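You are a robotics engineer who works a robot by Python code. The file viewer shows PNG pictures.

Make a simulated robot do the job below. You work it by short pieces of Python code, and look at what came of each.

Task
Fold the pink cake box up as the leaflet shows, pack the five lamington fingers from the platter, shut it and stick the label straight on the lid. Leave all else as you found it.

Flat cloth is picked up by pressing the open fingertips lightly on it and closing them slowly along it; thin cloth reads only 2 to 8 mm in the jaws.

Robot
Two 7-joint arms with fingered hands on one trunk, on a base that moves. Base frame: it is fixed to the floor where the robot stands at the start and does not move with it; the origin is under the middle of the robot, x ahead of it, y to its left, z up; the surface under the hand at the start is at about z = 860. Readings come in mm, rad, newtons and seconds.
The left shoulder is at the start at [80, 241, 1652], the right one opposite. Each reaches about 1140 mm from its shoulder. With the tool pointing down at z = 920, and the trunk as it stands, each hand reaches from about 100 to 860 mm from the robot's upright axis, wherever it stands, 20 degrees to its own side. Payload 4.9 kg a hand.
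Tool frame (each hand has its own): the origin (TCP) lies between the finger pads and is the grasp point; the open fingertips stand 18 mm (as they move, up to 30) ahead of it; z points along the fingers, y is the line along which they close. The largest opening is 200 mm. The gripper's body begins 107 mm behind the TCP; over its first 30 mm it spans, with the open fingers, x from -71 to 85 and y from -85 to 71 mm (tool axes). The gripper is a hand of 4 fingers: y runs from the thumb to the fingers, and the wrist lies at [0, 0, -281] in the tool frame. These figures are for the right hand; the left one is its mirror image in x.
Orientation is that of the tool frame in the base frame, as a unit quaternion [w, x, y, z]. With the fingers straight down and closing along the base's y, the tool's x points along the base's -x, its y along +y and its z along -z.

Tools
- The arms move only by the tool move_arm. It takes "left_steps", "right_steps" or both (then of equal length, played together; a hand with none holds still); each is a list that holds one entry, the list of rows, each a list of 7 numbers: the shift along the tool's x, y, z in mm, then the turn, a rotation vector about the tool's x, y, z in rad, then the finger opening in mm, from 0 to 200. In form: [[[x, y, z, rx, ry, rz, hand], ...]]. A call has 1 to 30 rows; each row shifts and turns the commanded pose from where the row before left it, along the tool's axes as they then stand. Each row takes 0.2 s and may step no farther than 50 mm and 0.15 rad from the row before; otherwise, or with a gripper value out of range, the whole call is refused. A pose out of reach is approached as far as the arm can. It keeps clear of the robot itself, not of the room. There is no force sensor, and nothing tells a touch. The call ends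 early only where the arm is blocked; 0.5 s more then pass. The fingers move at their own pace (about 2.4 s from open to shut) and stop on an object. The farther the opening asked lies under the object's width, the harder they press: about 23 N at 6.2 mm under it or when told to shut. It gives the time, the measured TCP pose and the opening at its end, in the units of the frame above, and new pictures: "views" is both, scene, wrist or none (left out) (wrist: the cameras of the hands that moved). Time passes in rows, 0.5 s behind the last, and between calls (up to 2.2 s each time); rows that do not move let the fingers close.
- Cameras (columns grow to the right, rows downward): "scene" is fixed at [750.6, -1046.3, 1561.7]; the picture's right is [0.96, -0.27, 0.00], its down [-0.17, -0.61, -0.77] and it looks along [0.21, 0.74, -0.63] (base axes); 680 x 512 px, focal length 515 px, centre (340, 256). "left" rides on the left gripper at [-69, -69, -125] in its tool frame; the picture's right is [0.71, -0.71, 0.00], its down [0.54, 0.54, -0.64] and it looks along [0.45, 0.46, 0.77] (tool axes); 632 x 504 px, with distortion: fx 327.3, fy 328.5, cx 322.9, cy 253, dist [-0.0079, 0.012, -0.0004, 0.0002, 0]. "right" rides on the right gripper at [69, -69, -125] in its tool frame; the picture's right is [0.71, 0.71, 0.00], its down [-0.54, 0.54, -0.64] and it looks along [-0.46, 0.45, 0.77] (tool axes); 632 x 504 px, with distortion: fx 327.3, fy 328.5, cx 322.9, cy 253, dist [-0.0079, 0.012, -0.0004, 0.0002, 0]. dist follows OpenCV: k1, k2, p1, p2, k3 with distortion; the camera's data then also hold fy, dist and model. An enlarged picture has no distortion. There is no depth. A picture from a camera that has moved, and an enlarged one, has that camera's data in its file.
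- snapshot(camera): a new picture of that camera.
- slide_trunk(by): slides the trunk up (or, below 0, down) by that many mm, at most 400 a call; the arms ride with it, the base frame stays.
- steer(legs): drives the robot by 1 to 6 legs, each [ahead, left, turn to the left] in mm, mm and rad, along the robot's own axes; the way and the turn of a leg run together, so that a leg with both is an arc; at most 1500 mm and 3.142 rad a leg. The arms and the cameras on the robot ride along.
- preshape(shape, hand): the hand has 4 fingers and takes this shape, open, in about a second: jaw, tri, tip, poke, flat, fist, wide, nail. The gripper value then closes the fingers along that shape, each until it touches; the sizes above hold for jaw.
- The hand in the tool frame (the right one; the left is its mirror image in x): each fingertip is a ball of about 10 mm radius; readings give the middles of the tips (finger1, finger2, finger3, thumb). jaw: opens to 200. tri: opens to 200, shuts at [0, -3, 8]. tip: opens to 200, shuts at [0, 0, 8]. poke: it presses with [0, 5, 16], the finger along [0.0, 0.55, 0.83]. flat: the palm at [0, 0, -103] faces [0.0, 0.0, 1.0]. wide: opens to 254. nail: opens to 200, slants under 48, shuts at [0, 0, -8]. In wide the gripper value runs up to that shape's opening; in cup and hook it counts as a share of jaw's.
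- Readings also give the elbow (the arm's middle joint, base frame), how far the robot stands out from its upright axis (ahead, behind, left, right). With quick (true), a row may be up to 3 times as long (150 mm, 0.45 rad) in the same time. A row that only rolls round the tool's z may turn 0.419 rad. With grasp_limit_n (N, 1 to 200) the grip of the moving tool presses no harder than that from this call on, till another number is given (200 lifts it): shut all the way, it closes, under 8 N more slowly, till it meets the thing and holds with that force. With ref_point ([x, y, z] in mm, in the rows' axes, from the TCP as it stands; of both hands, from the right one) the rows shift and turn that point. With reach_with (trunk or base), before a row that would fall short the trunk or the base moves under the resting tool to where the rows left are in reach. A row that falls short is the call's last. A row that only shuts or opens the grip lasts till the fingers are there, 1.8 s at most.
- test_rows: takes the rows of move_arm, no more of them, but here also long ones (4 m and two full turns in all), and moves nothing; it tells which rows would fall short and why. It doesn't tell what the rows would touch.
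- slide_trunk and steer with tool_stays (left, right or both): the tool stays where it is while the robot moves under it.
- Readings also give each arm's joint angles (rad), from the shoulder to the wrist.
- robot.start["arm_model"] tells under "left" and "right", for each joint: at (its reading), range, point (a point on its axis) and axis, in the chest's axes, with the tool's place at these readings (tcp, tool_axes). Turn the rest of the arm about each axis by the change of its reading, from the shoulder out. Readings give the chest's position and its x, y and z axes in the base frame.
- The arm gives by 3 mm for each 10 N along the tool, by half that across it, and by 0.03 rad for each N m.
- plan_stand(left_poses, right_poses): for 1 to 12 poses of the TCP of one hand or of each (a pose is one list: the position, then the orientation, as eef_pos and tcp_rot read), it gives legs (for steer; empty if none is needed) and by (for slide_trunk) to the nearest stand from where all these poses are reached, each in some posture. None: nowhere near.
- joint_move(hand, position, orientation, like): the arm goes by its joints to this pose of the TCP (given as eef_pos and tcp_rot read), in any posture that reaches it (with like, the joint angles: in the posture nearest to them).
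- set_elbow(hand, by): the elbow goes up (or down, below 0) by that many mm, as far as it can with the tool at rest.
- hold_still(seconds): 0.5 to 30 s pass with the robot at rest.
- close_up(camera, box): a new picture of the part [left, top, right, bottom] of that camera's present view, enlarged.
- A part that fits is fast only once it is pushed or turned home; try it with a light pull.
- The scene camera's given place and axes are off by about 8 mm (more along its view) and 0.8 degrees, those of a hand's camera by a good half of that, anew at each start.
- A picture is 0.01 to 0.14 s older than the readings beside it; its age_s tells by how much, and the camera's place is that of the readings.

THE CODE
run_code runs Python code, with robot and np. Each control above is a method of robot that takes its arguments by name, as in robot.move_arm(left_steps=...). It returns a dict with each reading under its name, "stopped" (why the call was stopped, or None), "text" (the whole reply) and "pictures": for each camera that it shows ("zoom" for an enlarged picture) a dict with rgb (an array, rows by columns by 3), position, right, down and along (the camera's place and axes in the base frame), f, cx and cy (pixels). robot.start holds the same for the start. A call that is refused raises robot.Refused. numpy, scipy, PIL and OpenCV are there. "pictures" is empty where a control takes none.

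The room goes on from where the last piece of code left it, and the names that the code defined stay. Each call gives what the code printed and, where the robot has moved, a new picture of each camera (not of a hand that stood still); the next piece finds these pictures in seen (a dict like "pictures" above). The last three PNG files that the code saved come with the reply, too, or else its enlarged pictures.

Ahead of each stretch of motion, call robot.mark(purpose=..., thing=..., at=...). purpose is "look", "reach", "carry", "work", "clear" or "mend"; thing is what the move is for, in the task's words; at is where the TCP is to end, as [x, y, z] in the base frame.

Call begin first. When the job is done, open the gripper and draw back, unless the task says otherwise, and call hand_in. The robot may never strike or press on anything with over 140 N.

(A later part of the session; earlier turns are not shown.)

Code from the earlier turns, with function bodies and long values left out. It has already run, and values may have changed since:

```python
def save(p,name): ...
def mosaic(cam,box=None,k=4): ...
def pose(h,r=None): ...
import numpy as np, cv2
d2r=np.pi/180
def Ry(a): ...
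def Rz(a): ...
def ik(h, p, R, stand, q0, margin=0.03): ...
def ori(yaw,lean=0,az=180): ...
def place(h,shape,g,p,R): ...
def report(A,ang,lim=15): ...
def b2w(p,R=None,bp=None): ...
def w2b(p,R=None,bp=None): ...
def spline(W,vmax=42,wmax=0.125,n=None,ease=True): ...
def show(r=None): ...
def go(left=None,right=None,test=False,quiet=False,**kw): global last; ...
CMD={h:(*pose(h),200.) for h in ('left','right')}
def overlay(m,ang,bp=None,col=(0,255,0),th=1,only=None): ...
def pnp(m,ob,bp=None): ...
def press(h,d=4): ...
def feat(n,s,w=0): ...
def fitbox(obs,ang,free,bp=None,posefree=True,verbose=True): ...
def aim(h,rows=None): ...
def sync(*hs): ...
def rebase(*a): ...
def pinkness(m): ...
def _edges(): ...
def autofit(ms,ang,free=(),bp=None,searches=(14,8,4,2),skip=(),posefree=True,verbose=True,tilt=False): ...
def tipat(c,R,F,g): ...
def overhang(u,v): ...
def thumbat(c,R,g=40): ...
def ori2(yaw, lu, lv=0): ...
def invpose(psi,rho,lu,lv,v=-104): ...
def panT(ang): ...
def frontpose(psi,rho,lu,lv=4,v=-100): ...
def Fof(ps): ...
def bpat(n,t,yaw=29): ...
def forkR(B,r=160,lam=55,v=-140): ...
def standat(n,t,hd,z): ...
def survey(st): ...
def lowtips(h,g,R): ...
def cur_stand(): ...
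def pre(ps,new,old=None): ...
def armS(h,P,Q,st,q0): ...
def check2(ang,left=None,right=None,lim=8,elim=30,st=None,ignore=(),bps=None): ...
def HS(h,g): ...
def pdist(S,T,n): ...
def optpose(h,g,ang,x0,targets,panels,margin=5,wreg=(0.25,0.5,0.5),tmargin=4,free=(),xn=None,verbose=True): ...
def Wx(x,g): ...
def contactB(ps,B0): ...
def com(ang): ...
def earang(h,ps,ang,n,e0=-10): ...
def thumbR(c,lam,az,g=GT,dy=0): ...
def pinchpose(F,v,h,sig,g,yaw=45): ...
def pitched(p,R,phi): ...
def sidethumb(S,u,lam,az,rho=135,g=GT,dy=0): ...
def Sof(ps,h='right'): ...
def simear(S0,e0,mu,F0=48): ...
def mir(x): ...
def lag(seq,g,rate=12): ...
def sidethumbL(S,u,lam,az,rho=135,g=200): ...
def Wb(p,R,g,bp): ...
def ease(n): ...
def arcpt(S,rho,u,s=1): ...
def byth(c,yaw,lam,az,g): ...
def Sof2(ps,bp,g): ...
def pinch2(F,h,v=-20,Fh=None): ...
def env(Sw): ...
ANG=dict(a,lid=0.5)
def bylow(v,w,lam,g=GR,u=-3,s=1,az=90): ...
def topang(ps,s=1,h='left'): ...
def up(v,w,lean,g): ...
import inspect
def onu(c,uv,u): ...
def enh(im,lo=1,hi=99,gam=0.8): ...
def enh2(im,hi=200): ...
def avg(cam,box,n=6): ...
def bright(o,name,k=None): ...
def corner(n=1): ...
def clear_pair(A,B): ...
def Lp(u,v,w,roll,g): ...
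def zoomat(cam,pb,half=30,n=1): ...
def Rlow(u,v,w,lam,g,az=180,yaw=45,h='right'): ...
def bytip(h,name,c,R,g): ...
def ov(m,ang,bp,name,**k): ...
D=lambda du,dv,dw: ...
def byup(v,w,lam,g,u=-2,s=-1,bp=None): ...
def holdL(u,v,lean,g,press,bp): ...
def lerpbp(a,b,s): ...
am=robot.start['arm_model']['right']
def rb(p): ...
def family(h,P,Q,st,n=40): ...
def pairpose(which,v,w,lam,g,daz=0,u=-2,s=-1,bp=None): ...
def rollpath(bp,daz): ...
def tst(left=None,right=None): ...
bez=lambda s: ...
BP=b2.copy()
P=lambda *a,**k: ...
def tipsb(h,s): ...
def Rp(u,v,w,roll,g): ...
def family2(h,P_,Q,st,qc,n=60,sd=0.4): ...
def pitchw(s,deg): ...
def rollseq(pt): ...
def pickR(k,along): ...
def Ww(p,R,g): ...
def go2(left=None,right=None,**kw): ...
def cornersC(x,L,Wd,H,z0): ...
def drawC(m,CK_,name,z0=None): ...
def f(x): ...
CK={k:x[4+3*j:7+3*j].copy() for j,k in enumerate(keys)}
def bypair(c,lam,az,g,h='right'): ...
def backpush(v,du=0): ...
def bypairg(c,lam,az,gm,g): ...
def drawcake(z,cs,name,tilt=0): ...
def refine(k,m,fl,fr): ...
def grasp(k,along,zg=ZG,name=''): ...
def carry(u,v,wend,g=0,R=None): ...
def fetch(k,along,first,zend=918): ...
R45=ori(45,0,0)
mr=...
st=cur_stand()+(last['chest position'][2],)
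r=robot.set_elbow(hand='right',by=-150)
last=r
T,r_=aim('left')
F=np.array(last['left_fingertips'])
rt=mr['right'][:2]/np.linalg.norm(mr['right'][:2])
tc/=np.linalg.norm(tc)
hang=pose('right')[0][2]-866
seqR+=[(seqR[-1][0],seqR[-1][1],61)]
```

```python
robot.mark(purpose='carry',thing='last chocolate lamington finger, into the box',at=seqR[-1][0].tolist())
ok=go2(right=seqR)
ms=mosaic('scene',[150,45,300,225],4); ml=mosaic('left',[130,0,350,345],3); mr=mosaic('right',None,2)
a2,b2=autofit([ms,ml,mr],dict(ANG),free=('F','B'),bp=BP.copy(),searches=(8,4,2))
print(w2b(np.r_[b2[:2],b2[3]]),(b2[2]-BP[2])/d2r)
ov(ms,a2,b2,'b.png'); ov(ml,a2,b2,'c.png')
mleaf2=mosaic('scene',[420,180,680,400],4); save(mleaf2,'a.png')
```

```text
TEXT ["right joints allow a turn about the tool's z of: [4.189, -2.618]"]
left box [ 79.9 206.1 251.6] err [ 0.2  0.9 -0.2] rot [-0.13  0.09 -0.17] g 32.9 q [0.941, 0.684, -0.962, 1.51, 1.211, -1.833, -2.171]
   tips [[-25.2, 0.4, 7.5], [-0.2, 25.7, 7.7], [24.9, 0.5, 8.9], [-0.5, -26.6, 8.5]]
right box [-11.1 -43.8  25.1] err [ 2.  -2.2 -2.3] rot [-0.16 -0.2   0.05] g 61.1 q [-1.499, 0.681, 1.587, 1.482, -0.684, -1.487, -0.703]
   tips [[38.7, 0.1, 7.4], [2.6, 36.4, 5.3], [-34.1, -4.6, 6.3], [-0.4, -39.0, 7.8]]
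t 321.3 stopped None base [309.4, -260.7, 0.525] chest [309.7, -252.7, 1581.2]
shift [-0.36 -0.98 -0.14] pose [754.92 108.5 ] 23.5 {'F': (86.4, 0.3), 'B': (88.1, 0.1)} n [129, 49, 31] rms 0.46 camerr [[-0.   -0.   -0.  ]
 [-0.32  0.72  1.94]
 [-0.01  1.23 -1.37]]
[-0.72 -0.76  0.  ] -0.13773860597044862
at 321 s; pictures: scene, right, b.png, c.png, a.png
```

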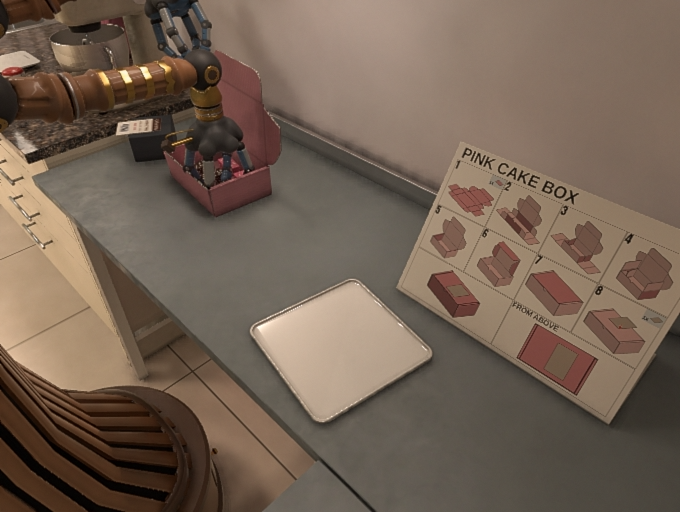

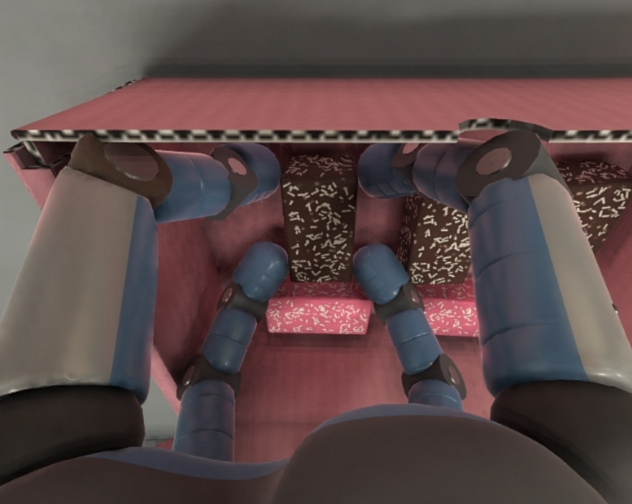

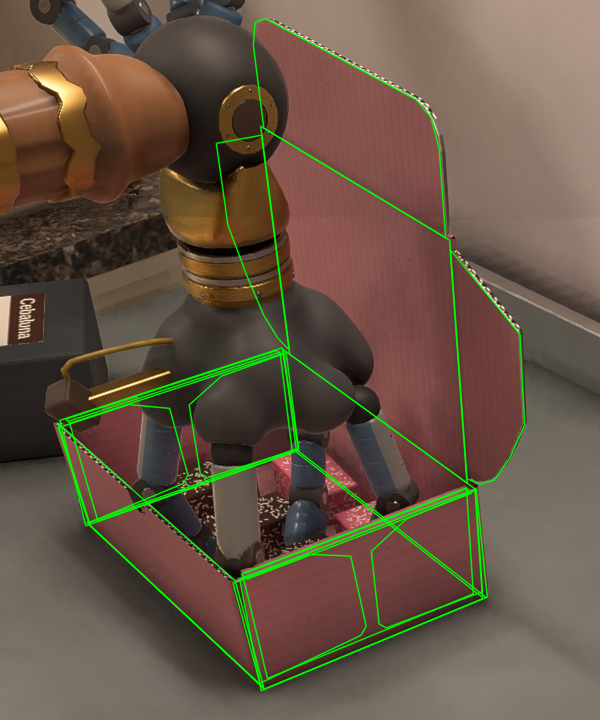

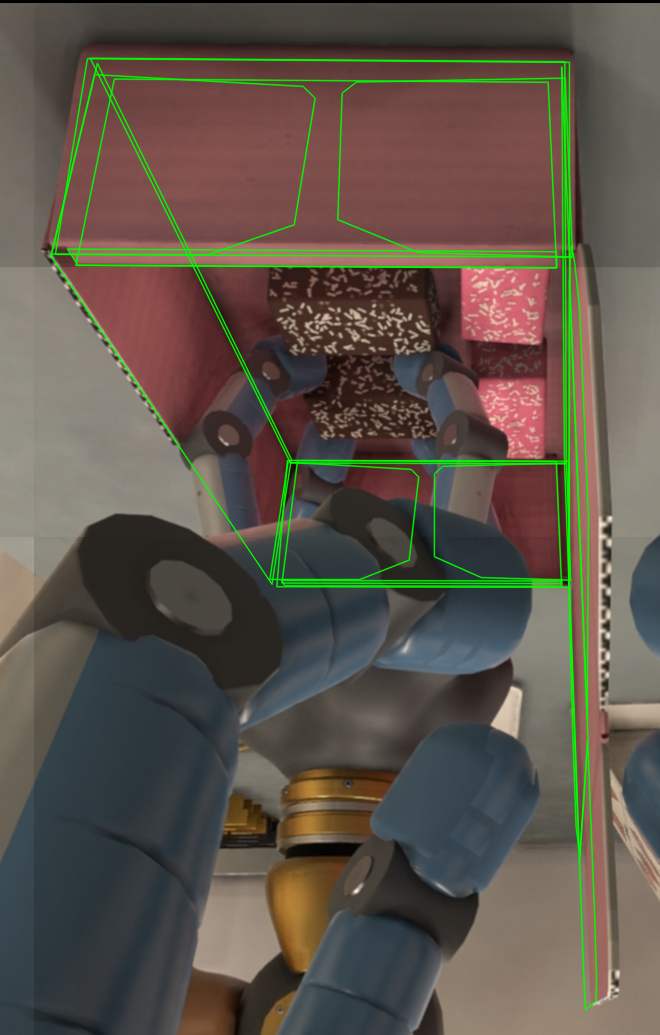

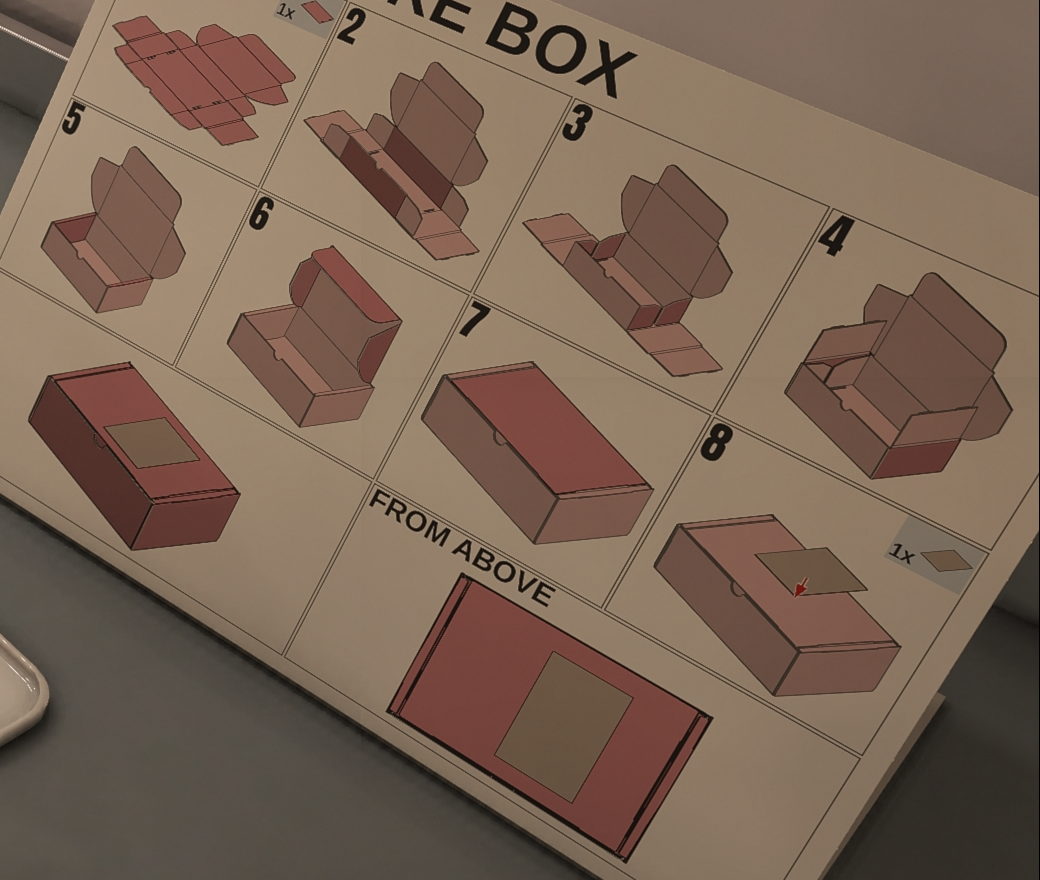

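```python
BP=b2.copy(); YB=BP[2]/d2r; ANG.update(F=86.4,B=87.8,lid=0,tuck=0,flL=0,flR=0)
def lidframe(lid,B=None):
    B=ANG['B'] if B is None else B
    H=np.array([76.12+75.12*np.cos(B*d2r),0,-0.3+75.12*np.sin(B*d2r)]); e=(B+lid)*d2r
    A=np.array([np.cos(e),0,np.sin(e)]); Nn=np.array([-np.sin(e),0,np.cos(e)])   # along the lid, inner normal
    return H,A,Nn,B+lid
def flappose(s,phi,lid,g,a=100,d=40,beta=35,back=0):
    H,A,Nn,e=lidframe(lid); V=np.array([0,s,0.]); Dd=V*np.cos(phi*d2r)+Nn*np.sin(phi*d2r)
    c=H+A*a+V*106.68+Dd*d
    R=Ry(-(e-90))@Rz(s*phi)@ori(-135*s,beta,90*s)
    return Wb(c-R[:,2]*(7+back),R,g,BP)
def tuckpose(th,lid,g,v=-35,r=38,extra=0,back=0):
    H,A,Nn,e=lidframe(lid); C=H+A*149.75; E=(e+th)*d2r
    c=C+r*np.array([np.cos(E),0,np.sin(E)])+[0,v,0]; R=Ry(-(e+th+extra-90))@ori(135,0,0)
    return Wb(c-R[:,2]*(7+back),R,g,BP)
for x in (flappose(1,0,0,0),flappose(1,95,0,0),flappose(1,95,45,0),flappose(-1,95,45,0),tuckpose(0,0,0),tuckpose(70,0,0)):
    p,R=w2b(x[0],x[1]); print(p,R[:,2])
def track(h,seq,st,q0):
    q=np.array(q0); out=[]
    for s in seq:
        q,e,el=ik(h,s[0],s[1],st,q); out.append(np.r_[e,q])
    return np.array(out)
x0,y0,h0=cur_stand(); RNG=np.array(am['range'])
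keyR=[CMD['right'],Wb([-25,-43,170],ori(70,8,180),30,BP),Wb([20,-38,320],ori(120,12,180),30,BP),tuckpose(0,0,30,back=45),tuckpose(0,0,0),tuckpose(35,0,0),tuckpose(72,0,0),tuckpose(45,0,30,back=50),flappose(-1,0,0,30,back=60),flappose(-1,0,0,0),flappose(-1,48,0,0),flappose(-1,95,0,0),flappose(-1,95,22,0),flappose(-1,95,45,0)]
keyL=[CMD['left'],flappose(1,0,0,0),flappose(1,48,0,0),flappose(1,95,0,0),flappose(1,95,22,0),flappose(1,95,45,0)]
sR_=spline(keyR,vmax=45); sL_=spline(keyL,vmax=45)
for back,dz in ((0,0),(80,0),(80,80),(130,0),(130,60),(170,0)):
    st=(x0-back*np.cos(h0*d2r),y0-back*np.sin(h0*d2r),h0,last['chest position'][2]+dz)
    for h,s in (('right',sR_),('left',sL_)):
        T=track(h,s,st,last[h+'_joint angles']); print(back,dz,h,'maxerr',T[:,0].max().round(1),int(T[:,0].argmax()),len(T),'min',T[:,1:].min(0).round(2),'max',T[:,1:].max(0).round(2))
```

```text
[ 83.06 150.7  180.42] [-0.03 -0.57 -0.82]
[ 39.25 102.84 182.1 ] [ 0.54  0.05 -0.84]
[-25.01 102.84 122.55] [ 0.98  0.05 -0.21]
[ -25.01 -102.84  122.55] [ 0.98 -0.05 -0.21]
[ 86.48 -35.   269.37] [-0.04 -0.   -1.  ]
[ 43.09 -35.   241.41] [ 0.93  0.   -0.38]
0 0 right maxerr 0.0 38 64 min [-1.84 -0.25 -0.2   1.52 -1.44 -1.98 -2.37] max [-0.17  0.9   1.57  2.16  0.6  -1.07  0.88]
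0 0 left maxerr 0.0 23 25 min [-0.03 -0.58 -1.08  1.42 -0.13 -1.8  -2.21] max [ 1.15  0.67 -0.04  2.16  1.19  0.01 -0.98]
80 0 right maxerr 38.4 63 64 min [-1.84  0.09  0.88  1.28 -0.95 -1.98 -2.97] max [-0.78  1.31  2.34  1.98  1.45 -0.15 -0.76]
80 0 left maxerr 0.0 23 25 min [ 0.1  -0.39 -0.97  1.1  -0.05 -1.71 -2.29] max [ 0.93  0.83 -0.11  2.01  1.25 -0.08 -0.66]
80 80 right maxerr 0.3 60 64 min [-1.84  0.08  0.91  1.06 -1.05 -1.87 -2.54] max [-0.67  0.9   2.31  1.88  0.09  0.47 -0.7 ]
80 80 left maxerr 0.0 23 25 min [-0.24 -0.33 -0.96  0.89 -0.05 -1.59 -2.44] max [ 0.93  0.79  0.1   1.83  1.22  0.15 -0.71]
130 0 right maxerr 0.0 0 64 min [-1.83  0.21  0.9   1.05 -0.95 -1.94 -2.57] max [-0.6   1.05  2.19  1.85 -0.1   0.27 -0.68]
130 0 left maxerr 0.0 24 25 min [ 0.2  -0.27 -0.9   0.82 -0.03 -1.65 -2.4 ] max [ 0.81  0.94 -0.19  1.9   1.28 -0.11 -0.56]
130 60 right maxerr 0.0 0 64 min [-1.75  0.2   0.93  0.92 -1.04 -1.83 -2.58] max [-0.57  1.01  2.2   1.78 -0.03  0.41 -0.68]
130 60 left maxerr 0.0 23 25 min [-0.18 -0.23 -0.91  0.59 -0.03 -1.56 -2.53] max [ 0.81  0.93  0.08  1.77  1.29  0.07 -0.59]
170 0 right maxerr 0.0 0 64 min [-1.71  0.31  0.91  0.82 -0.96 -1.86 -2.59] max [-0.52  1.14  2.11  1.74 -0.17  0.26 -0.68]
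170 0 left maxerr 0.0 0 25 min [ 0.31 -0.18 -0.88  0.41 -0.02 -1.59 -2.57] max [ 0.75  1.06 -0.3   1.8   1.33 -0.12 -0.51]
at 321 s; pictures: none, as the robot has not moved
```

```python
for back,left_,dz in ((125,70,0),(125,70,40),(110,90,40),(140,70,0)):
    c_,s_=np.cos(h0*d2r),np.sin(h0*d2r)
    st=(x0-back*c_-left_*s_,y0-back*s_+left_*c_,h0,last['chest position'][2]+dz)
    for h,s in (('right',sR_),('left',sL_)):
        T=track(h,s,st,last[h+'_joint angles']); print(back,left_,dz,h,'maxerr',T[:,0].max().round(1),'min',T[:,1:].min(0).round(2),'max',T[:,1:].max(0).round(2))
c=CMD['right']
seqR=spline([c,Wb([-11.5,-41,50],R45,63,BP),Wb([-12,-41,95],R45,58,BP),Wb([-24,-41,170],ori(66,8,180),34,BP)],vmax=36,wmax=0.12)
check2(ANG,left=[CMD['left']],right=seqR,lim=5,elim=8); print(len(seqR),tst(None,seqR))
```

```text
125 70 0 right maxerr 15.1 min [-1.84  0.07  0.9   1.2  -0.82 -1.98 -2.97] max [-0.54  1.13  2.26  1.95  1.57 -0.14 -0.87]
125 70 0 left maxerr 0.0 min [ 0.49 -0.29 -0.92  0.92 -0.18 -1.62 -2.28] max [ 0.73  0.89 -0.54  1.88  1.26 -0.07 -0.41]
125 70 40 right maxerr 27.2 min [-1.84  0.05  0.92  1.14 -0.87 -1.93 -2.97] max [-0.46  0.95  2.28  1.91  1.57 -0.08 -0.84]
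125 70 40 left maxerr 0.0 min [ 0.45 -0.27 -0.93  0.8  -0.19 -1.56 -2.35] max [ 0.72  0.87 -0.57  1.8   1.26  0.02 -0.42]
110 90 40 right maxerr 22.5 min [-1.84 -0.03  0.88  1.22 -0.84 -1.96 -2.97] max [-0.45  0.9   2.34  1.97  1.57 -0.15 -0.88]
110 90 40 left maxerr 0.0 min [ 0.47 -0.32 -0.94  0.91 -0.25 -1.57 -2.29] max [ 0.72  0.83 -0.63  1.82  1.24  0.04 -0.39]
140 70 0 right maxerr 14.6 min [-1.84  0.12  0.91  1.13 -0.81 -1.97 -2.97] max [-0.46  1.01  2.23  1.92  1.57 -0.13 -0.87]
140 70 0 left maxerr 0.0 min [ 0.44 -0.26 -0.91  0.82 -0.19 -1.6  -2.32] max [ 0.7   0.92 -0.59  1.85  1.28 -0.08 -0.39]
rows 8
8 every row is in reach
at 321 s; pictures: scene
```

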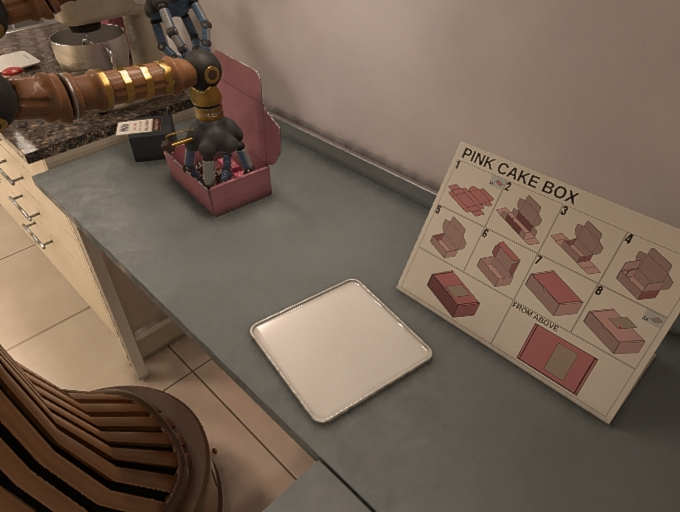

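```python
def keys_(beta,lidend,a=104,d=38):
    F=lambda s,phi,lid,g,**k: flappose(s,phi,lid,g,a=a,d=d,beta=beta,**k)
    kR=[Wb([-24,-41,170],ori(66,8,180),34,BP),Wb([20,-38,320],ori(120,12,180),30,BP),tuckpose(0,0,30,back=45),tuckpose(0,0,0),tuckpose(35,0,0),tuckpose(66,0,0),tuckpose(45,0,30,back=50),F(-1,0,0,30,back=60),F(-1,0,0,0),F(-1,48,0,0),F(-1,95,0,0),F(-1,95,lidend/2,0),F(-1,95,lidend,0)]
    kL=[CMD['left'],F(1,0,0,0),F(1,48,0,0),F(1,95,0,0),F(1,95,lidend/2,0),F(1,95,lidend,0)]
    return spline(kR,vmax=45),spline(kL,vmax=45)
for beta in (25,32):
  sR_,sL_=keys_(beta,45)
  for back,left_,dz in ((125,0,0),(125,50,0),(125,50,-40),(150,50,0)):
    st=(x0-back*c_-left_*s_,y0-back*s_+left_*c_,h0,last['chest position'][2]+dz)
    for h,s,q0 in (('right',sR_,[-0.3,0.4,-0.3,1.5,-0.1,-1.7,-0.9]),('left',sL_,last['left_joint angles'])):
        T=track(h,s,st,q0); print(beta,back,left_,dz,h,'maxerr',T[:,0].max().round(1),'min',T[:,1:].min(0).round(2),'max',T[:,1:].max(0).round(2))
for beta in (22,25,28,32):
    out=[]
    for phi,lid in ((0,0),(30,0),(60,0),(95,0),(95,25),(95,45)):
        A_=dict(ANG,tuck=31,lid=lid,flL=phi,flR=phi); p,R,g=flappose(1,phi,lid,5,a=104,d=38,beta=beta); S,N=place('left','jaw',5,p,R); Sb=S.copy(); Sb[:,:3]=np.array([w2b(x) for x in S[:,:3]])
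        out.append({k:v for k,v in report((Sb,N),A_,14).items() if k!='flL'})
    print(beta,out)
```

```text
25 125 0 0 right maxerr 0.0 min [-0.37 -0.11 -1.51  1.06 -1.12 -1.98 -1.74] max [ 0.49  1.02 -0.18  1.85  0.94 -0.84  0.47]
25 125 0 0 left maxerr 0.0 min [ 0.56 -0.3  -0.97  0.96 -0.01 -1.65 -2.34] max [ 0.84  0.92 -0.52  1.92  1.25 -0.43 -0.47]
25 125 50 0 right maxerr 0.0 min [-0.3  -0.24 -1.64  1.15 -1.09 -1.98 -1.77] max [ 0.63  1.02 -0.17  1.92  1.02 -0.65  0.3 ]
25 125 50 0 left maxerr 0.0 min [ 0.51 -0.3  -0.98  1.01 -0.1  -1.63 -2.26] max [ 0.74  0.9  -0.59  1.91  1.24 -0.38 -0.37]
25 125 50 -40 right maxerr 0.0 min [-1.84  0.19 -0.16  1.19 -0.92 -1.98 -2.72] max [-0.31  1.06  2.19  1.96  0.25 -0.2  -0.63]
25 125 50 -40 left maxerr 0.0 min [ 0.53 -0.32 -0.98  1.08 -0.1  -1.68 -2.2 ] max [ 0.76  0.92 -0.63  1.99  1.26 -0.48 -0.34]
25 150 50 0 right maxerr 0.0 min [-0.3  -0.14 -1.43  1.03 -1.05 -1.98 -1.85] max [ 0.51  1.02 -0.16  1.86  0.93 -0.73  0.36]
25 150 50 0 left maxerr 0.0 min [ 0.44 -0.25 -0.96  0.86 -0.1  -1.6  -2.32] max [ 0.75  0.96 -0.66  1.85  1.26 -0.39 -0.35]
32 125 0 0 right maxerr 0.0 min [-0.37 -0.12 -1.53  1.06 -1.36 -1.98 -1.82] max [ 0.55  1.03 -0.18  1.86  1.03 -0.8   0.69]
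32 125 0 0 left maxerr 0.0 min [ 0.4  -0.29 -0.92  0.91 -0.03 -1.65 -2.36] max [ 0.8   0.92 -0.33  1.92  1.27 -0.22 -0.53]
32 125 50 0 right maxerr 0.0 min [-0.3  -0.24 -1.66  1.15 -1.4  -1.98 -1.86] max [ 0.69  1.02 -0.17  1.93  1.12 -0.59  0.61]
32 125 50 0 left maxerr 0.0 min [ 0.45 -0.3  -0.94  0.96 -0.12 -1.63 -2.28] max [ 0.73  0.9  -0.48  1.9   1.26 -0.18 -0.43]
32 125 50 -40 right maxerr 0.1 min [-1.84  0.17 -0.16  1.19 -0.9  -1.98 -2.84] max [-0.31  1.21  2.23  1.97  1.36 -0.15 -0.63]
32 125 50 -40 left maxerr 0.0 min [ 0.5  -0.32 -0.95  1.04 -0.13 -1.68 -2.21] max [ 0.73  0.92 -0.52  1.98  1.28 -0.27 -0.4 ]
32 150 50 0 right maxerr 0.0 min [-0.3  -0.14 -1.44  1.02 -1.33 -1.98 -1.93] max [ 0.55  1.03 -0.16  1.86  1.03 -0.67  0.62]
32 150 50 0 left maxerr 0.0 min [ 0.44 -0.24 -0.92  0.8  -0.13 -1.6  -2.34] max [ 0.69  0.96 -0.55  1.85  1.28 -0.19 -0.4 ]
22 [{}, {}, {'tuck': (4.4, 'f2_0')}, {'tuck': (-10.1, 'f2_0')}, {'tuck': (-10.3, 'f2_0')}, {'tuck': (-10.4, 'f2_0')}]
25 [{}, {}, {'tuck': (9.3, 'f2_0')}, {'tuck': (-5.6, 'f2_0')}, {'tuck': (-5.8, 'f2_0')}, {'tuck': (-5.9, 'f2_0')}]
28 [{}, {}, {'tuck': (13.6, 'f2_0')}, {'tuck': (-0.9, 'f2_0')}, {'tuck': (-1.1, 'f2_0')}, {'tuck': (-1.2, 'f2_0')}]
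32 [{}, {}, {}, {'tuck': (5.7, 'f2_0')}, {'tuck': (5.4, 'f2_0')}, {'tuck': (5.3, 'f2_0')}]
at 321 s; pictures: none, as the robot has not moved
```

```python
robot.mark(purpose='clear',thing='last chocolate lamington finger',at=seqR[-1][0].tolist())
go2(right=seqR,quiet=True)
robot.mark(purpose='reach',thing='tuck of the lid: take a stand that reaches the lid work',at=CMD['right'][0].tolist())
last=robot.steer(legs=[[-130,40,0]],tool_stays='both'); print(last['text'][:150]); show()
for h in ('left','right'):
    T,r_=aim(h); F=np.array(last[h+'_fingertips']); print(h,(T-(CMD[h][0]+F@CMD[h][1].T)).round(1).tolist())
print(rb(last['right_elbow']),rb(last['left_elbow']))
```

```text
TEXT ["right joints allow a turn about the tool's z of: [2.967, -2.269]"]
t: 326.9
left_eef_pos: [746.4, 330.4, 1112.6]
left_tcp_rot: [0.249, 0.938, -0.173, 0.17]
left_grip_width: 32.9
left_shape: jaw
left_fingertips: [[-25.
left box [ 80.7 206.9 250.7] err [ 0.7  1.  -1.1] rot [-0.13  0.09 -0.17] g 32.9 q [0.613, 0.922, -0.883, 1.021, 1.279, -1.658, -2.283]
   tips [[-25.2, 0.4, 7.5], [-0.2, 25.7, 7.7], [24.9, 0.5, 8.9], [-0.5, -26.6, 8.5]]
right box [-25.9 -41.7 169.9] err [-1.5 -1.4 -0.1] rot [-0.12 -0.13 -0.08] g 34.0 q [-1.251, 0.75, 1.3, 1.587, -0.731, -1.62, -1.168]
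   tips [[25.5, -0.7, 8.3], [-0.3, 27.6, 8.1], [-27.1, -0.2, 7.9], [-0.2, -26.5, 7.5]]
t 326.9 stopped None base [169.9, -290.6, 0.523] chest [177.4, -281.9, 1582.0]
left [[1.0, -0.2, -0.5], [0.2, -0.4, 0.3], [0.5, 0.6, 1.3], [-0.0, -0.9, 1.3]]
right [[-2.0, -1.4, -0.4], [-1.7, -2.3, -0.4], [-1.1, -1.2, -0.5], [-1.3, -2.3, -1.0]]
[ 218.15   43.22 1263.  ] [ 402.68  424.75 1331.5 ]
at 327 s; pictures: scene, right
```

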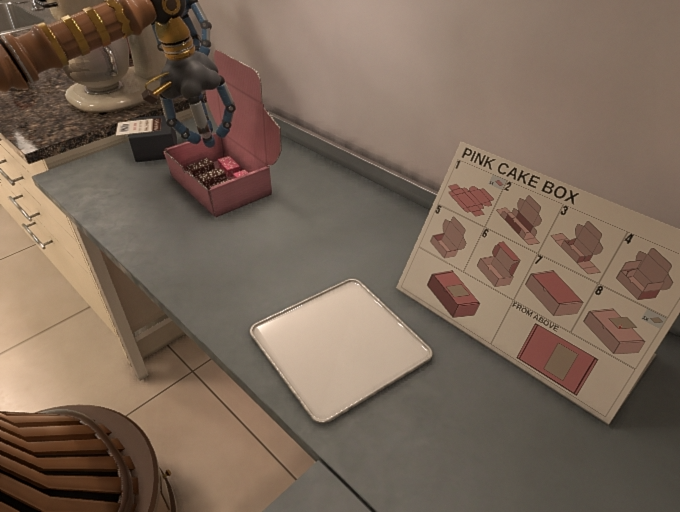

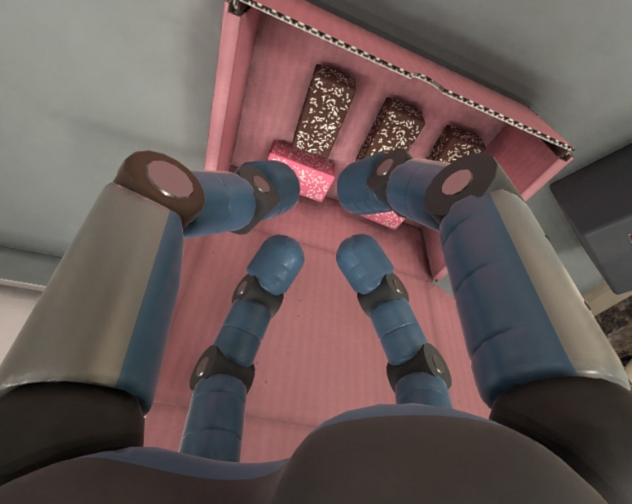

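```python
last=robot.set_elbow(hand='right',by=-130); show()
sync('left','right')
print(rb(last['right_elbow']),rb(last['left_elbow']))
BETA=31
FP=lambda s,phi,lid,g,**k: flappose(s,phi,lid,g,a=102,d=40,beta=BETA,**k)
s1=spline([CMD['right'],Wb([2,-40,275],ori(100,9,180),32,BP),Wb([45,-37,325],ori(128,5,180),32,BP),tuckpose(0,0,32,back=50)],vmax=42,wmax=0.13)
check2(ANG,left=[CMD['left']],right=s1,lim=12,elim=25); print(len(s1),tst(None,s1))
s2=spline([s1[-1],tuckpose(0,0,0),tuckpose(30,0,0),tuckpose(54,0,0)],vmax=42,wmax=0.13); print(len(s2),tst(None,s1+s2))
```

```text
left box [ 80.2 207.  250.9] err [ 0.3  0.9 -0.9] rot [-0.13  0.09 -0.17] g 32.9 q [0.614, 0.92, -0.883, 1.021, 1.279, -1.658, -2.285]
   tips [[-25.2, 0.4, 7.5], [-0.2, 25.7, 7.7], [24.9, 0.5, 8.9], [-0.5, -26.6, 8.5]]
right box [-25.4 -41.9 170.2] err [-1.  -1.4  0.2] rot [-0.23 -0.24 -0.21] g 34.0 q [-0.621, 0.405, 0.237, 1.587, -0.173, -1.848, -0.7]
   tips [[25.5, -0.7, 8.3], [-0.3, 27.6, 8.1], [-27.1, -0.2, 7.9], [-0.2, -26.5, 7.5]]
t 329.4 stopped None base [169.9, -290.6, 0.523] chest [178.2, -283.5, 1582.5]
left sync by [ 0.39 -0.22  0.6 ]
right sync by [-1.54 -1.81 -0.56]
[ 262.4  -127.28 1184.9 ] [ 402.68  424.75 1331.5 ]
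10 R tuck:9.7/tip4
rows 12
12 every row is in reach
11 every row is in reach
at 329 s; pictures: scene
```

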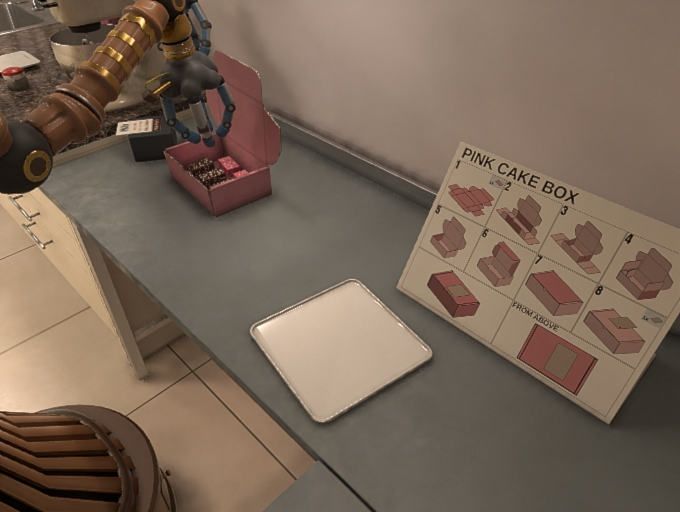

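```python
robot.mark(purpose='reach',thing='tuck of the lid',at=s1[-1][0].tolist())
go2(right=s1,grasp_limit_n=200)
mr=mosaic('right',[200,0,440,330],3); ov(mr,ANG,BP,'a.png',only=['lid','tuck','flR','flL','B','F','oR'])
ml=mosaic('left',[130,0,400,345],3); ov(ml,ANG,BP,'b.png',only=['lid','tuck','flR','flL','B','F','oL'])
```

```text
TEXT ["right joints allow a turn about the tool's z of: [5.411, -0.873]"]
left box [ 80.3 206.8 251. ] err [ 0.   1.  -1.4] rot [-0.04  0.09 -0.05] g 32.9 q [0.618, 0.918, -0.883, 1.031, 1.278, -1.66, -2.279]
   tips [[-25.2, 0.4, 7.5], [-0.2, 25.7, 7.7], [24.9, 0.5, 8.9], [-0.5, -26.6, 8.5]]
right box [ 88.7 -33.9 321. ] err [-0.1  1.2  1.7] rot [-0.38  0.04 -0.09] g 33.1 q [-0.648, 0.934, 0.602, 1.176, -0.515, -2.0, -2.196]
   tips [[25.5, -0.7, 8.3], [-0.2, 25.6, 8.2], [-25.6, 0.5, 7.3], [-0.2, -26.3, 7.3]]
t 332.2 stopped None base [170.0, -290.6, 0.523] chest [179.1, -281.2, 1583.2]
at 332 s; pictures: scene, right, a.png, b.png
```

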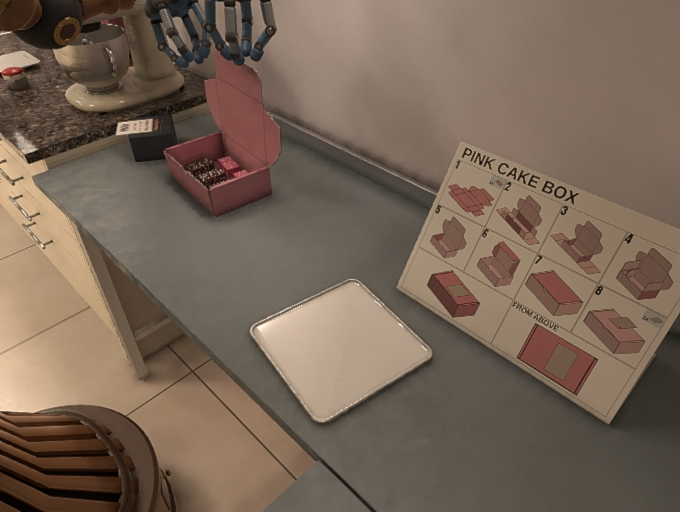

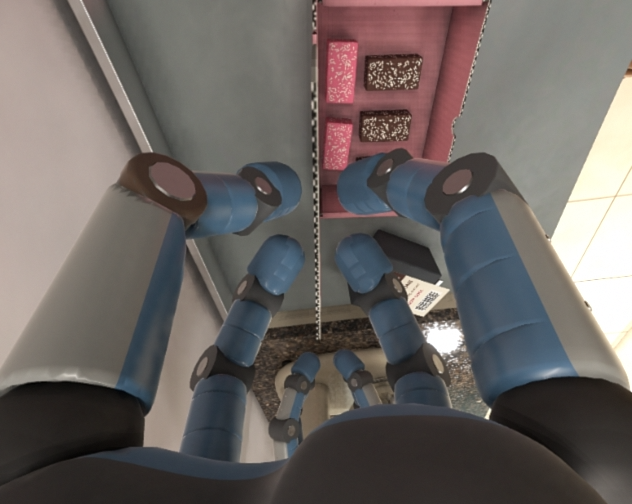

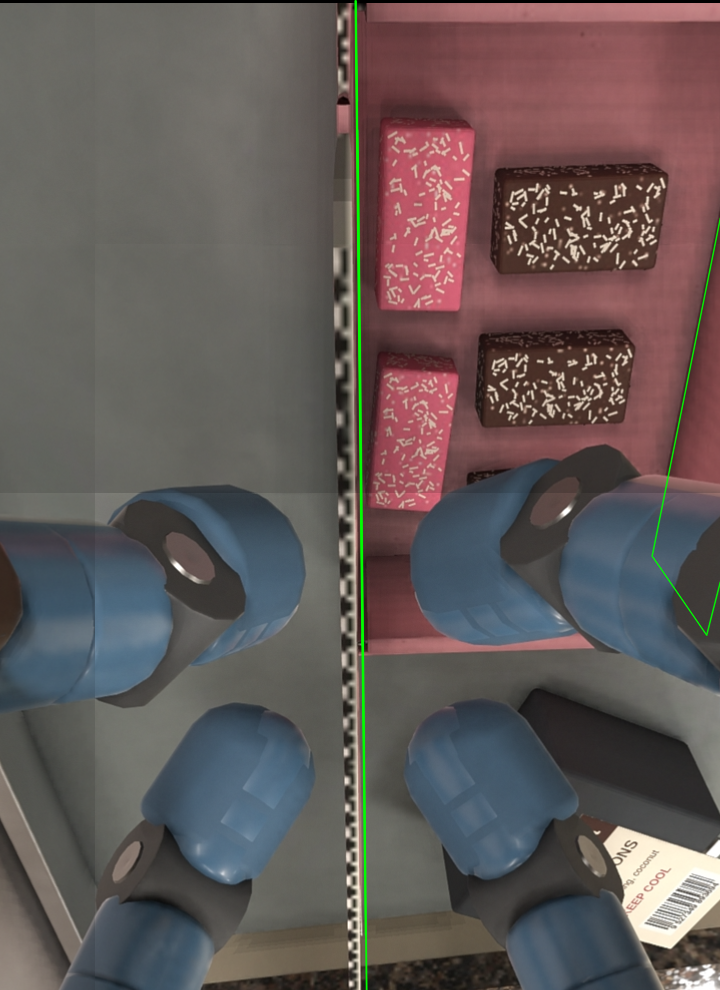

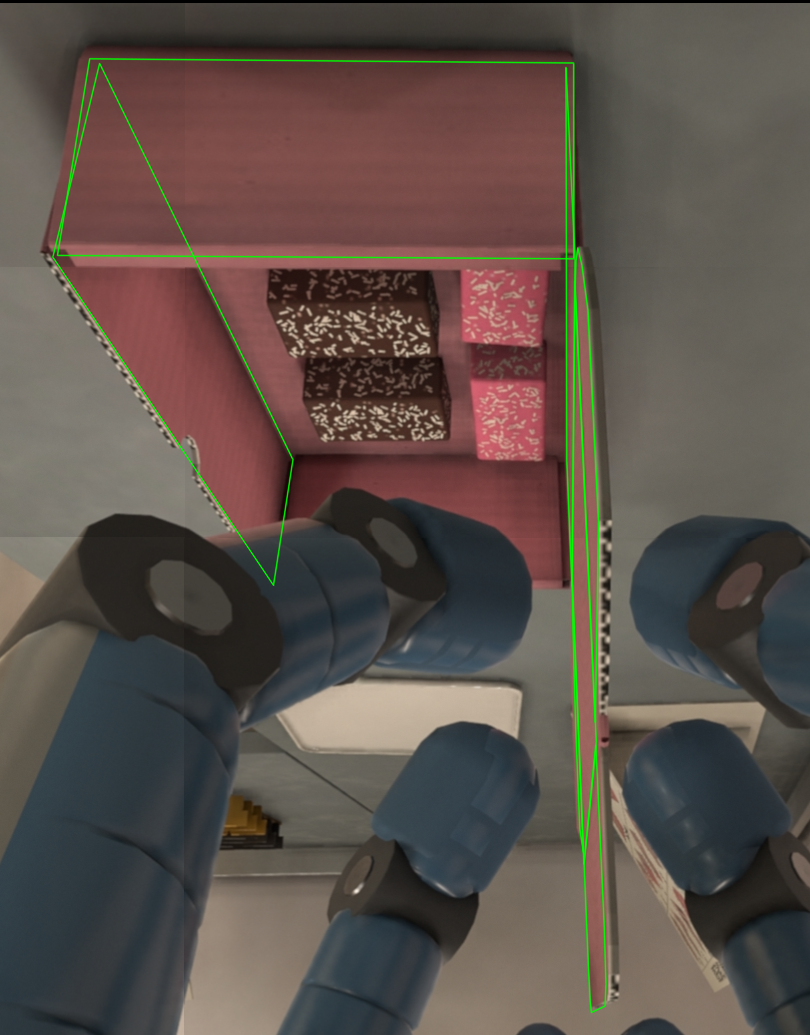

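```python
ANG['B']=87.25
s2=[tuckpose(0,0,30,back=38),tuckpose(0,0,26,back=16),tuckpose(0,0,20,back=2),tuckpose(0,0,18),tuckpose(0,0,0)]
s3=[tuckpose(t,0,0) for t in (3,9,16,23,29)]
print(tst(None,s2+s3))
robot.mark(purpose='reach',thing='tuck of the lid',at=s2[-1][0].tolist())
if go2(right=s2,quiet=True):
    robot.mark(purpose='work',thing='tuck of the lid: fold it forward',at=s3[-1][0].tolist())
    go2(right=s3)
A_=dict(ANG,tuck=29)
ml=mosaic('left',[130,0,400,400],2); ov(ml,A_,BP,'b.png',only=['lid','tuck','flL','B','F','oL'])
ms=mosaic('scene',[150,25,300,225],4); ov(ms,A_,BP,'a.png',only=['lid','tuck','flL','flR','B','F','oR'])
```

```text
every row is in reach
TEXT ["right joints allow a turn about the tool's z of: [5.411, -1.222]"]
TEXT ["right joints allow a turn about the tool's z of: [5.934, -1.047]"]
left box [ 80.2 207.  250.8] err [-0.2  1.1 -1.6] rot [-0.13  0.09 -0.17] g 32.9 q [0.613, 0.922, -0.883, 1.018, 1.279, -1.656, -2.286]
   tips [[-25.2, 0.4, 7.5], [-0.2, 25.7, 7.7], [24.9, 0.5, 8.9], [-0.5, -26.6, 8.5]]
right box [ 66.  -34.3 267.4] err [-1.2  0.2  2.8] rot [-0.33  0.1   0.13] g 13.7 q [-0.859, 0.539, 0.574, 1.639, -0.459, -1.642, -2.096]
   tips [[12.0, 0.8, 4.5], [1.2, 11.3, 5.5], [-11.2, -0.8, 5.0], [0.0, -11.0, 6.1]]
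t 335.8 stopped None base [169.9, -290.6, 0.523] chest [176.8, -283.1, 1583.5]
at 336 s; pictures: scene, right, b.png, a.png
```

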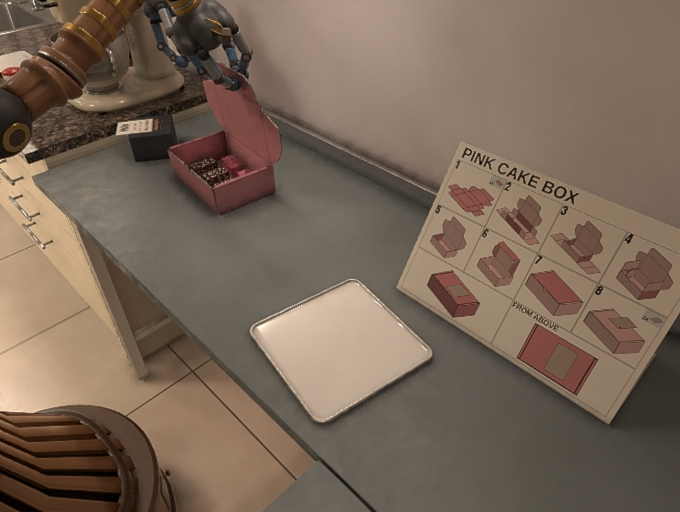

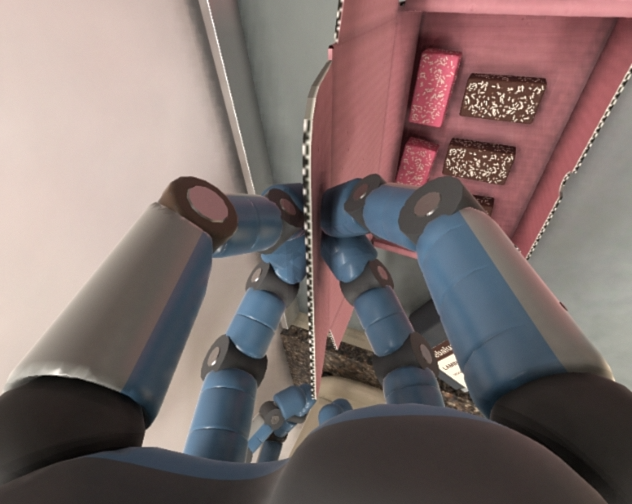

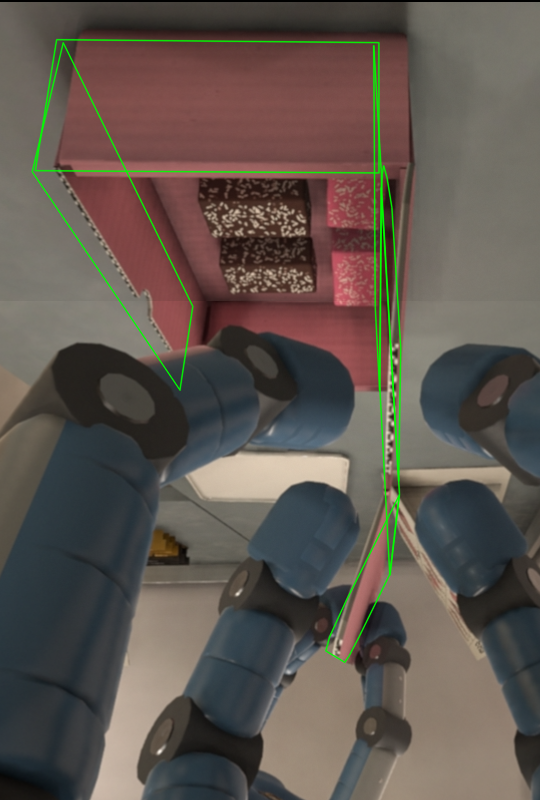

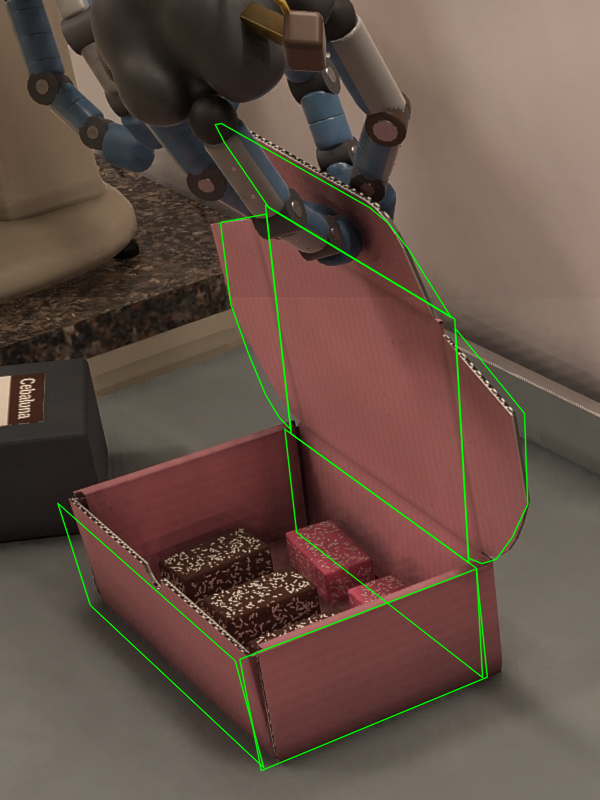

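```python
b=BP.copy(); o=b2w(np.array([13.,0,0])); b[0],b[1]=o[0],o[1]
mr=mosaic('right',[250,0,632,400],2)
a2,b2=autofit([ms,ml,mr],dict(ANG,B=91,lid=4,tuck=11),free=('B','lid','tuck','F'),bp=b,searches=(14,8,4,2))
print(w2b(np.r_[b2[:2],b2[3]]),(b2[2]-BP[2])/d2r)
ov(ms,a2,b2,'a.png',only=['lid','tuck','flL','flR','B','F','oR']); ov(ml,a2,b2,'b.png',only=['lid','tuck','flL','B','F','oL']); ov(mr,a2,b2,'c.png',only=['lid','tuck','flR','B','F','oR'])
```

```text
shift [-1.89  1.9  -0.07] pose [764.95 115.58] 23.43 {'B': (90.3, 0.6), 'lid': (3.7, 1.0), 'tuck': (14.6, 0.7), 'F': (84.6, 0.3)} n [135, 86, 55] rms 0.5 camerr [[ 0.   -0.   -0.  ]
 [-1.18  2.34  1.4 ]
 [ 3.34  1.7  -0.16]]
[12.02  2.5   0.  ] -0.06869147968206306
at 336 s; pictures: a.png, b.png, c.png
```

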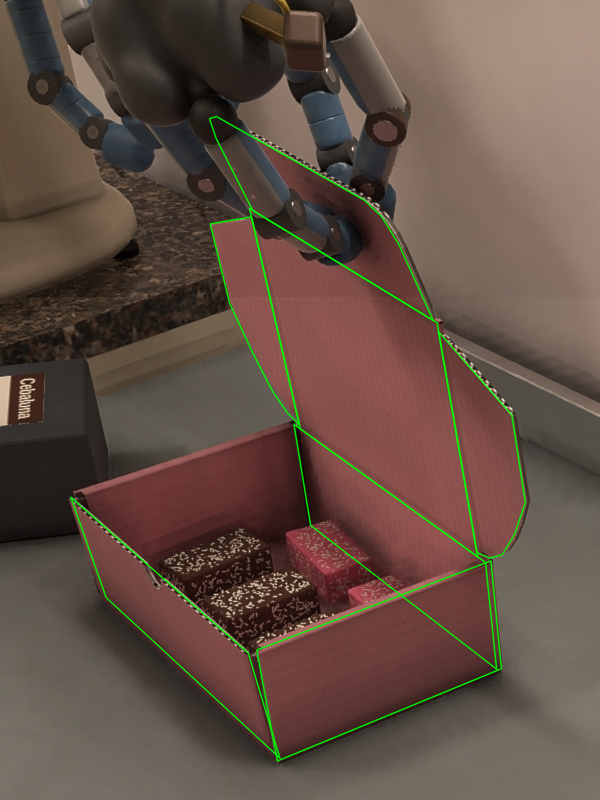

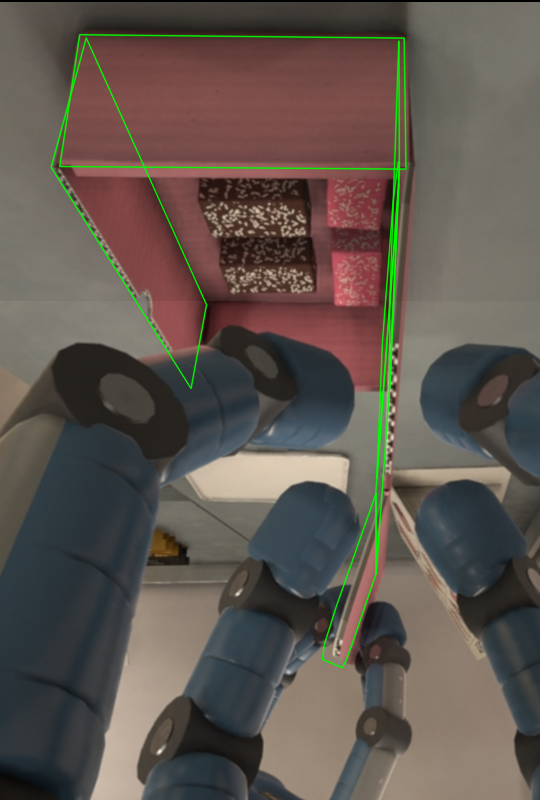

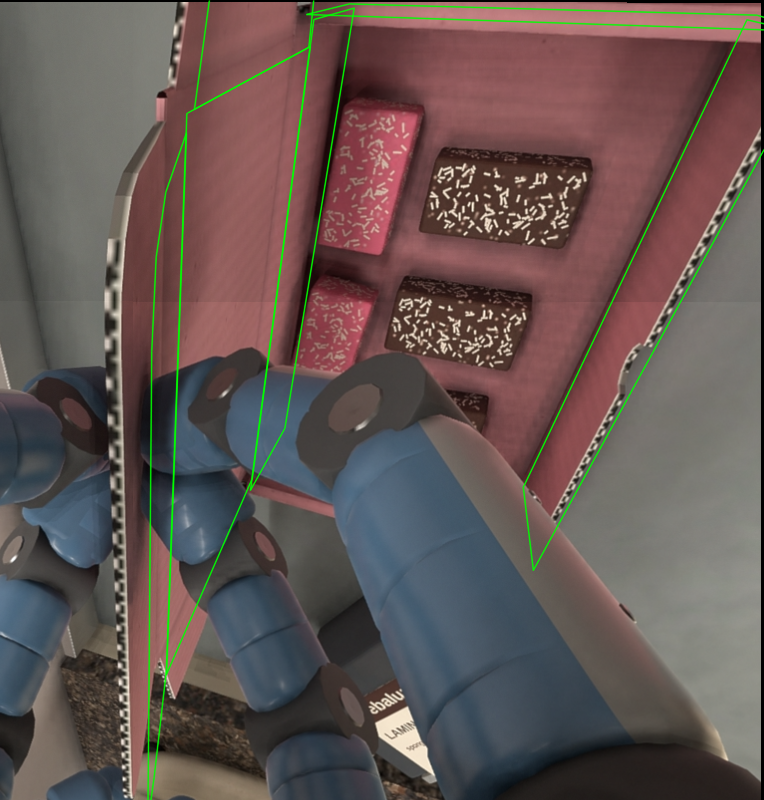

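```python
s3=[tuckpose(t,0,0,r=39) for t in (35,42,49,56,61,63)]
print(tst(None,s3))
robot.mark(purpose='work',thing='tuck of the lid: fold it forward',at=s3[-1][0].tolist())
go2(right=s3)
ml=mosaic('left',[130,0,400,400],2); ms=mosaic('scene',[150,25,300,225],4)
a2,b2=autofit([ms,ml],dict(ANG,B=90,lid=1,tuck=53),free=('B','lid','tuck'),bp=b2,searches=(14,8,4,2))
print(w2b(np.r_[b2[:2],b2[3]]),(b2[2]-BP[2])/d2r)
ov(ms,a2,b2,'a.png',only=['lid','tuck','flL','flR','B','F','oR']); ov(ml,a2,b2,'b.png',only=['lid','tuck','flL','B','F','oL'])
```

```text
every row is in reach
TEXT ["right joints allow a turn about the tool's z of: [6.283, -1.396]"]
left box [ 80.2 206.7 250.9] err [ 0.   0.8 -1.5] rot [-0.13  0.09 -0.17] g 32.9 q [0.611, 0.923, -0.881, 1.012, 1.281, -1.656, -2.288]
   tips [[-25.2, 0.4, 7.5], [-0.2, 25.7, 7.7], [24.9, 0.5, 8.9], [-0.5, -26.6, 8.5]]
right box [ 46.4 -36.1 251.3] err [-0.  -1.2  4.2] rot [-0.35  0.12  0.08] g 13.2 q [-1.005, 0.154, 0.466, 1.798, -0.695, -1.072, -1.681]
   tips [[11.5, 1.6, 5.3], [1.2, 11.3, 5.5], [-11.2, -0.8, 5.0], [0.0, -11.0, 6.1]]
t 337.5 stopped None base [169.9, -290.6, 0.523] chest [176.3, -284.7, 1583.0]
shift [ 7.44 -1.96 -0.79] pose [772.39 113.62] 22.63 {'B': (93.2, 0.6), 'lid': (0.6, 1.0), 'tuck': (29.8, 1.6)} n [113, 83] rms 0.58 camerr [[-0.   -0.   -0.  ]
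 [-0.95  2.28  2.01]]
[18.06 -2.27  0.  ] -0.8620135002551197
at 338 s; pictures: scene, right, a.png, b.png
```

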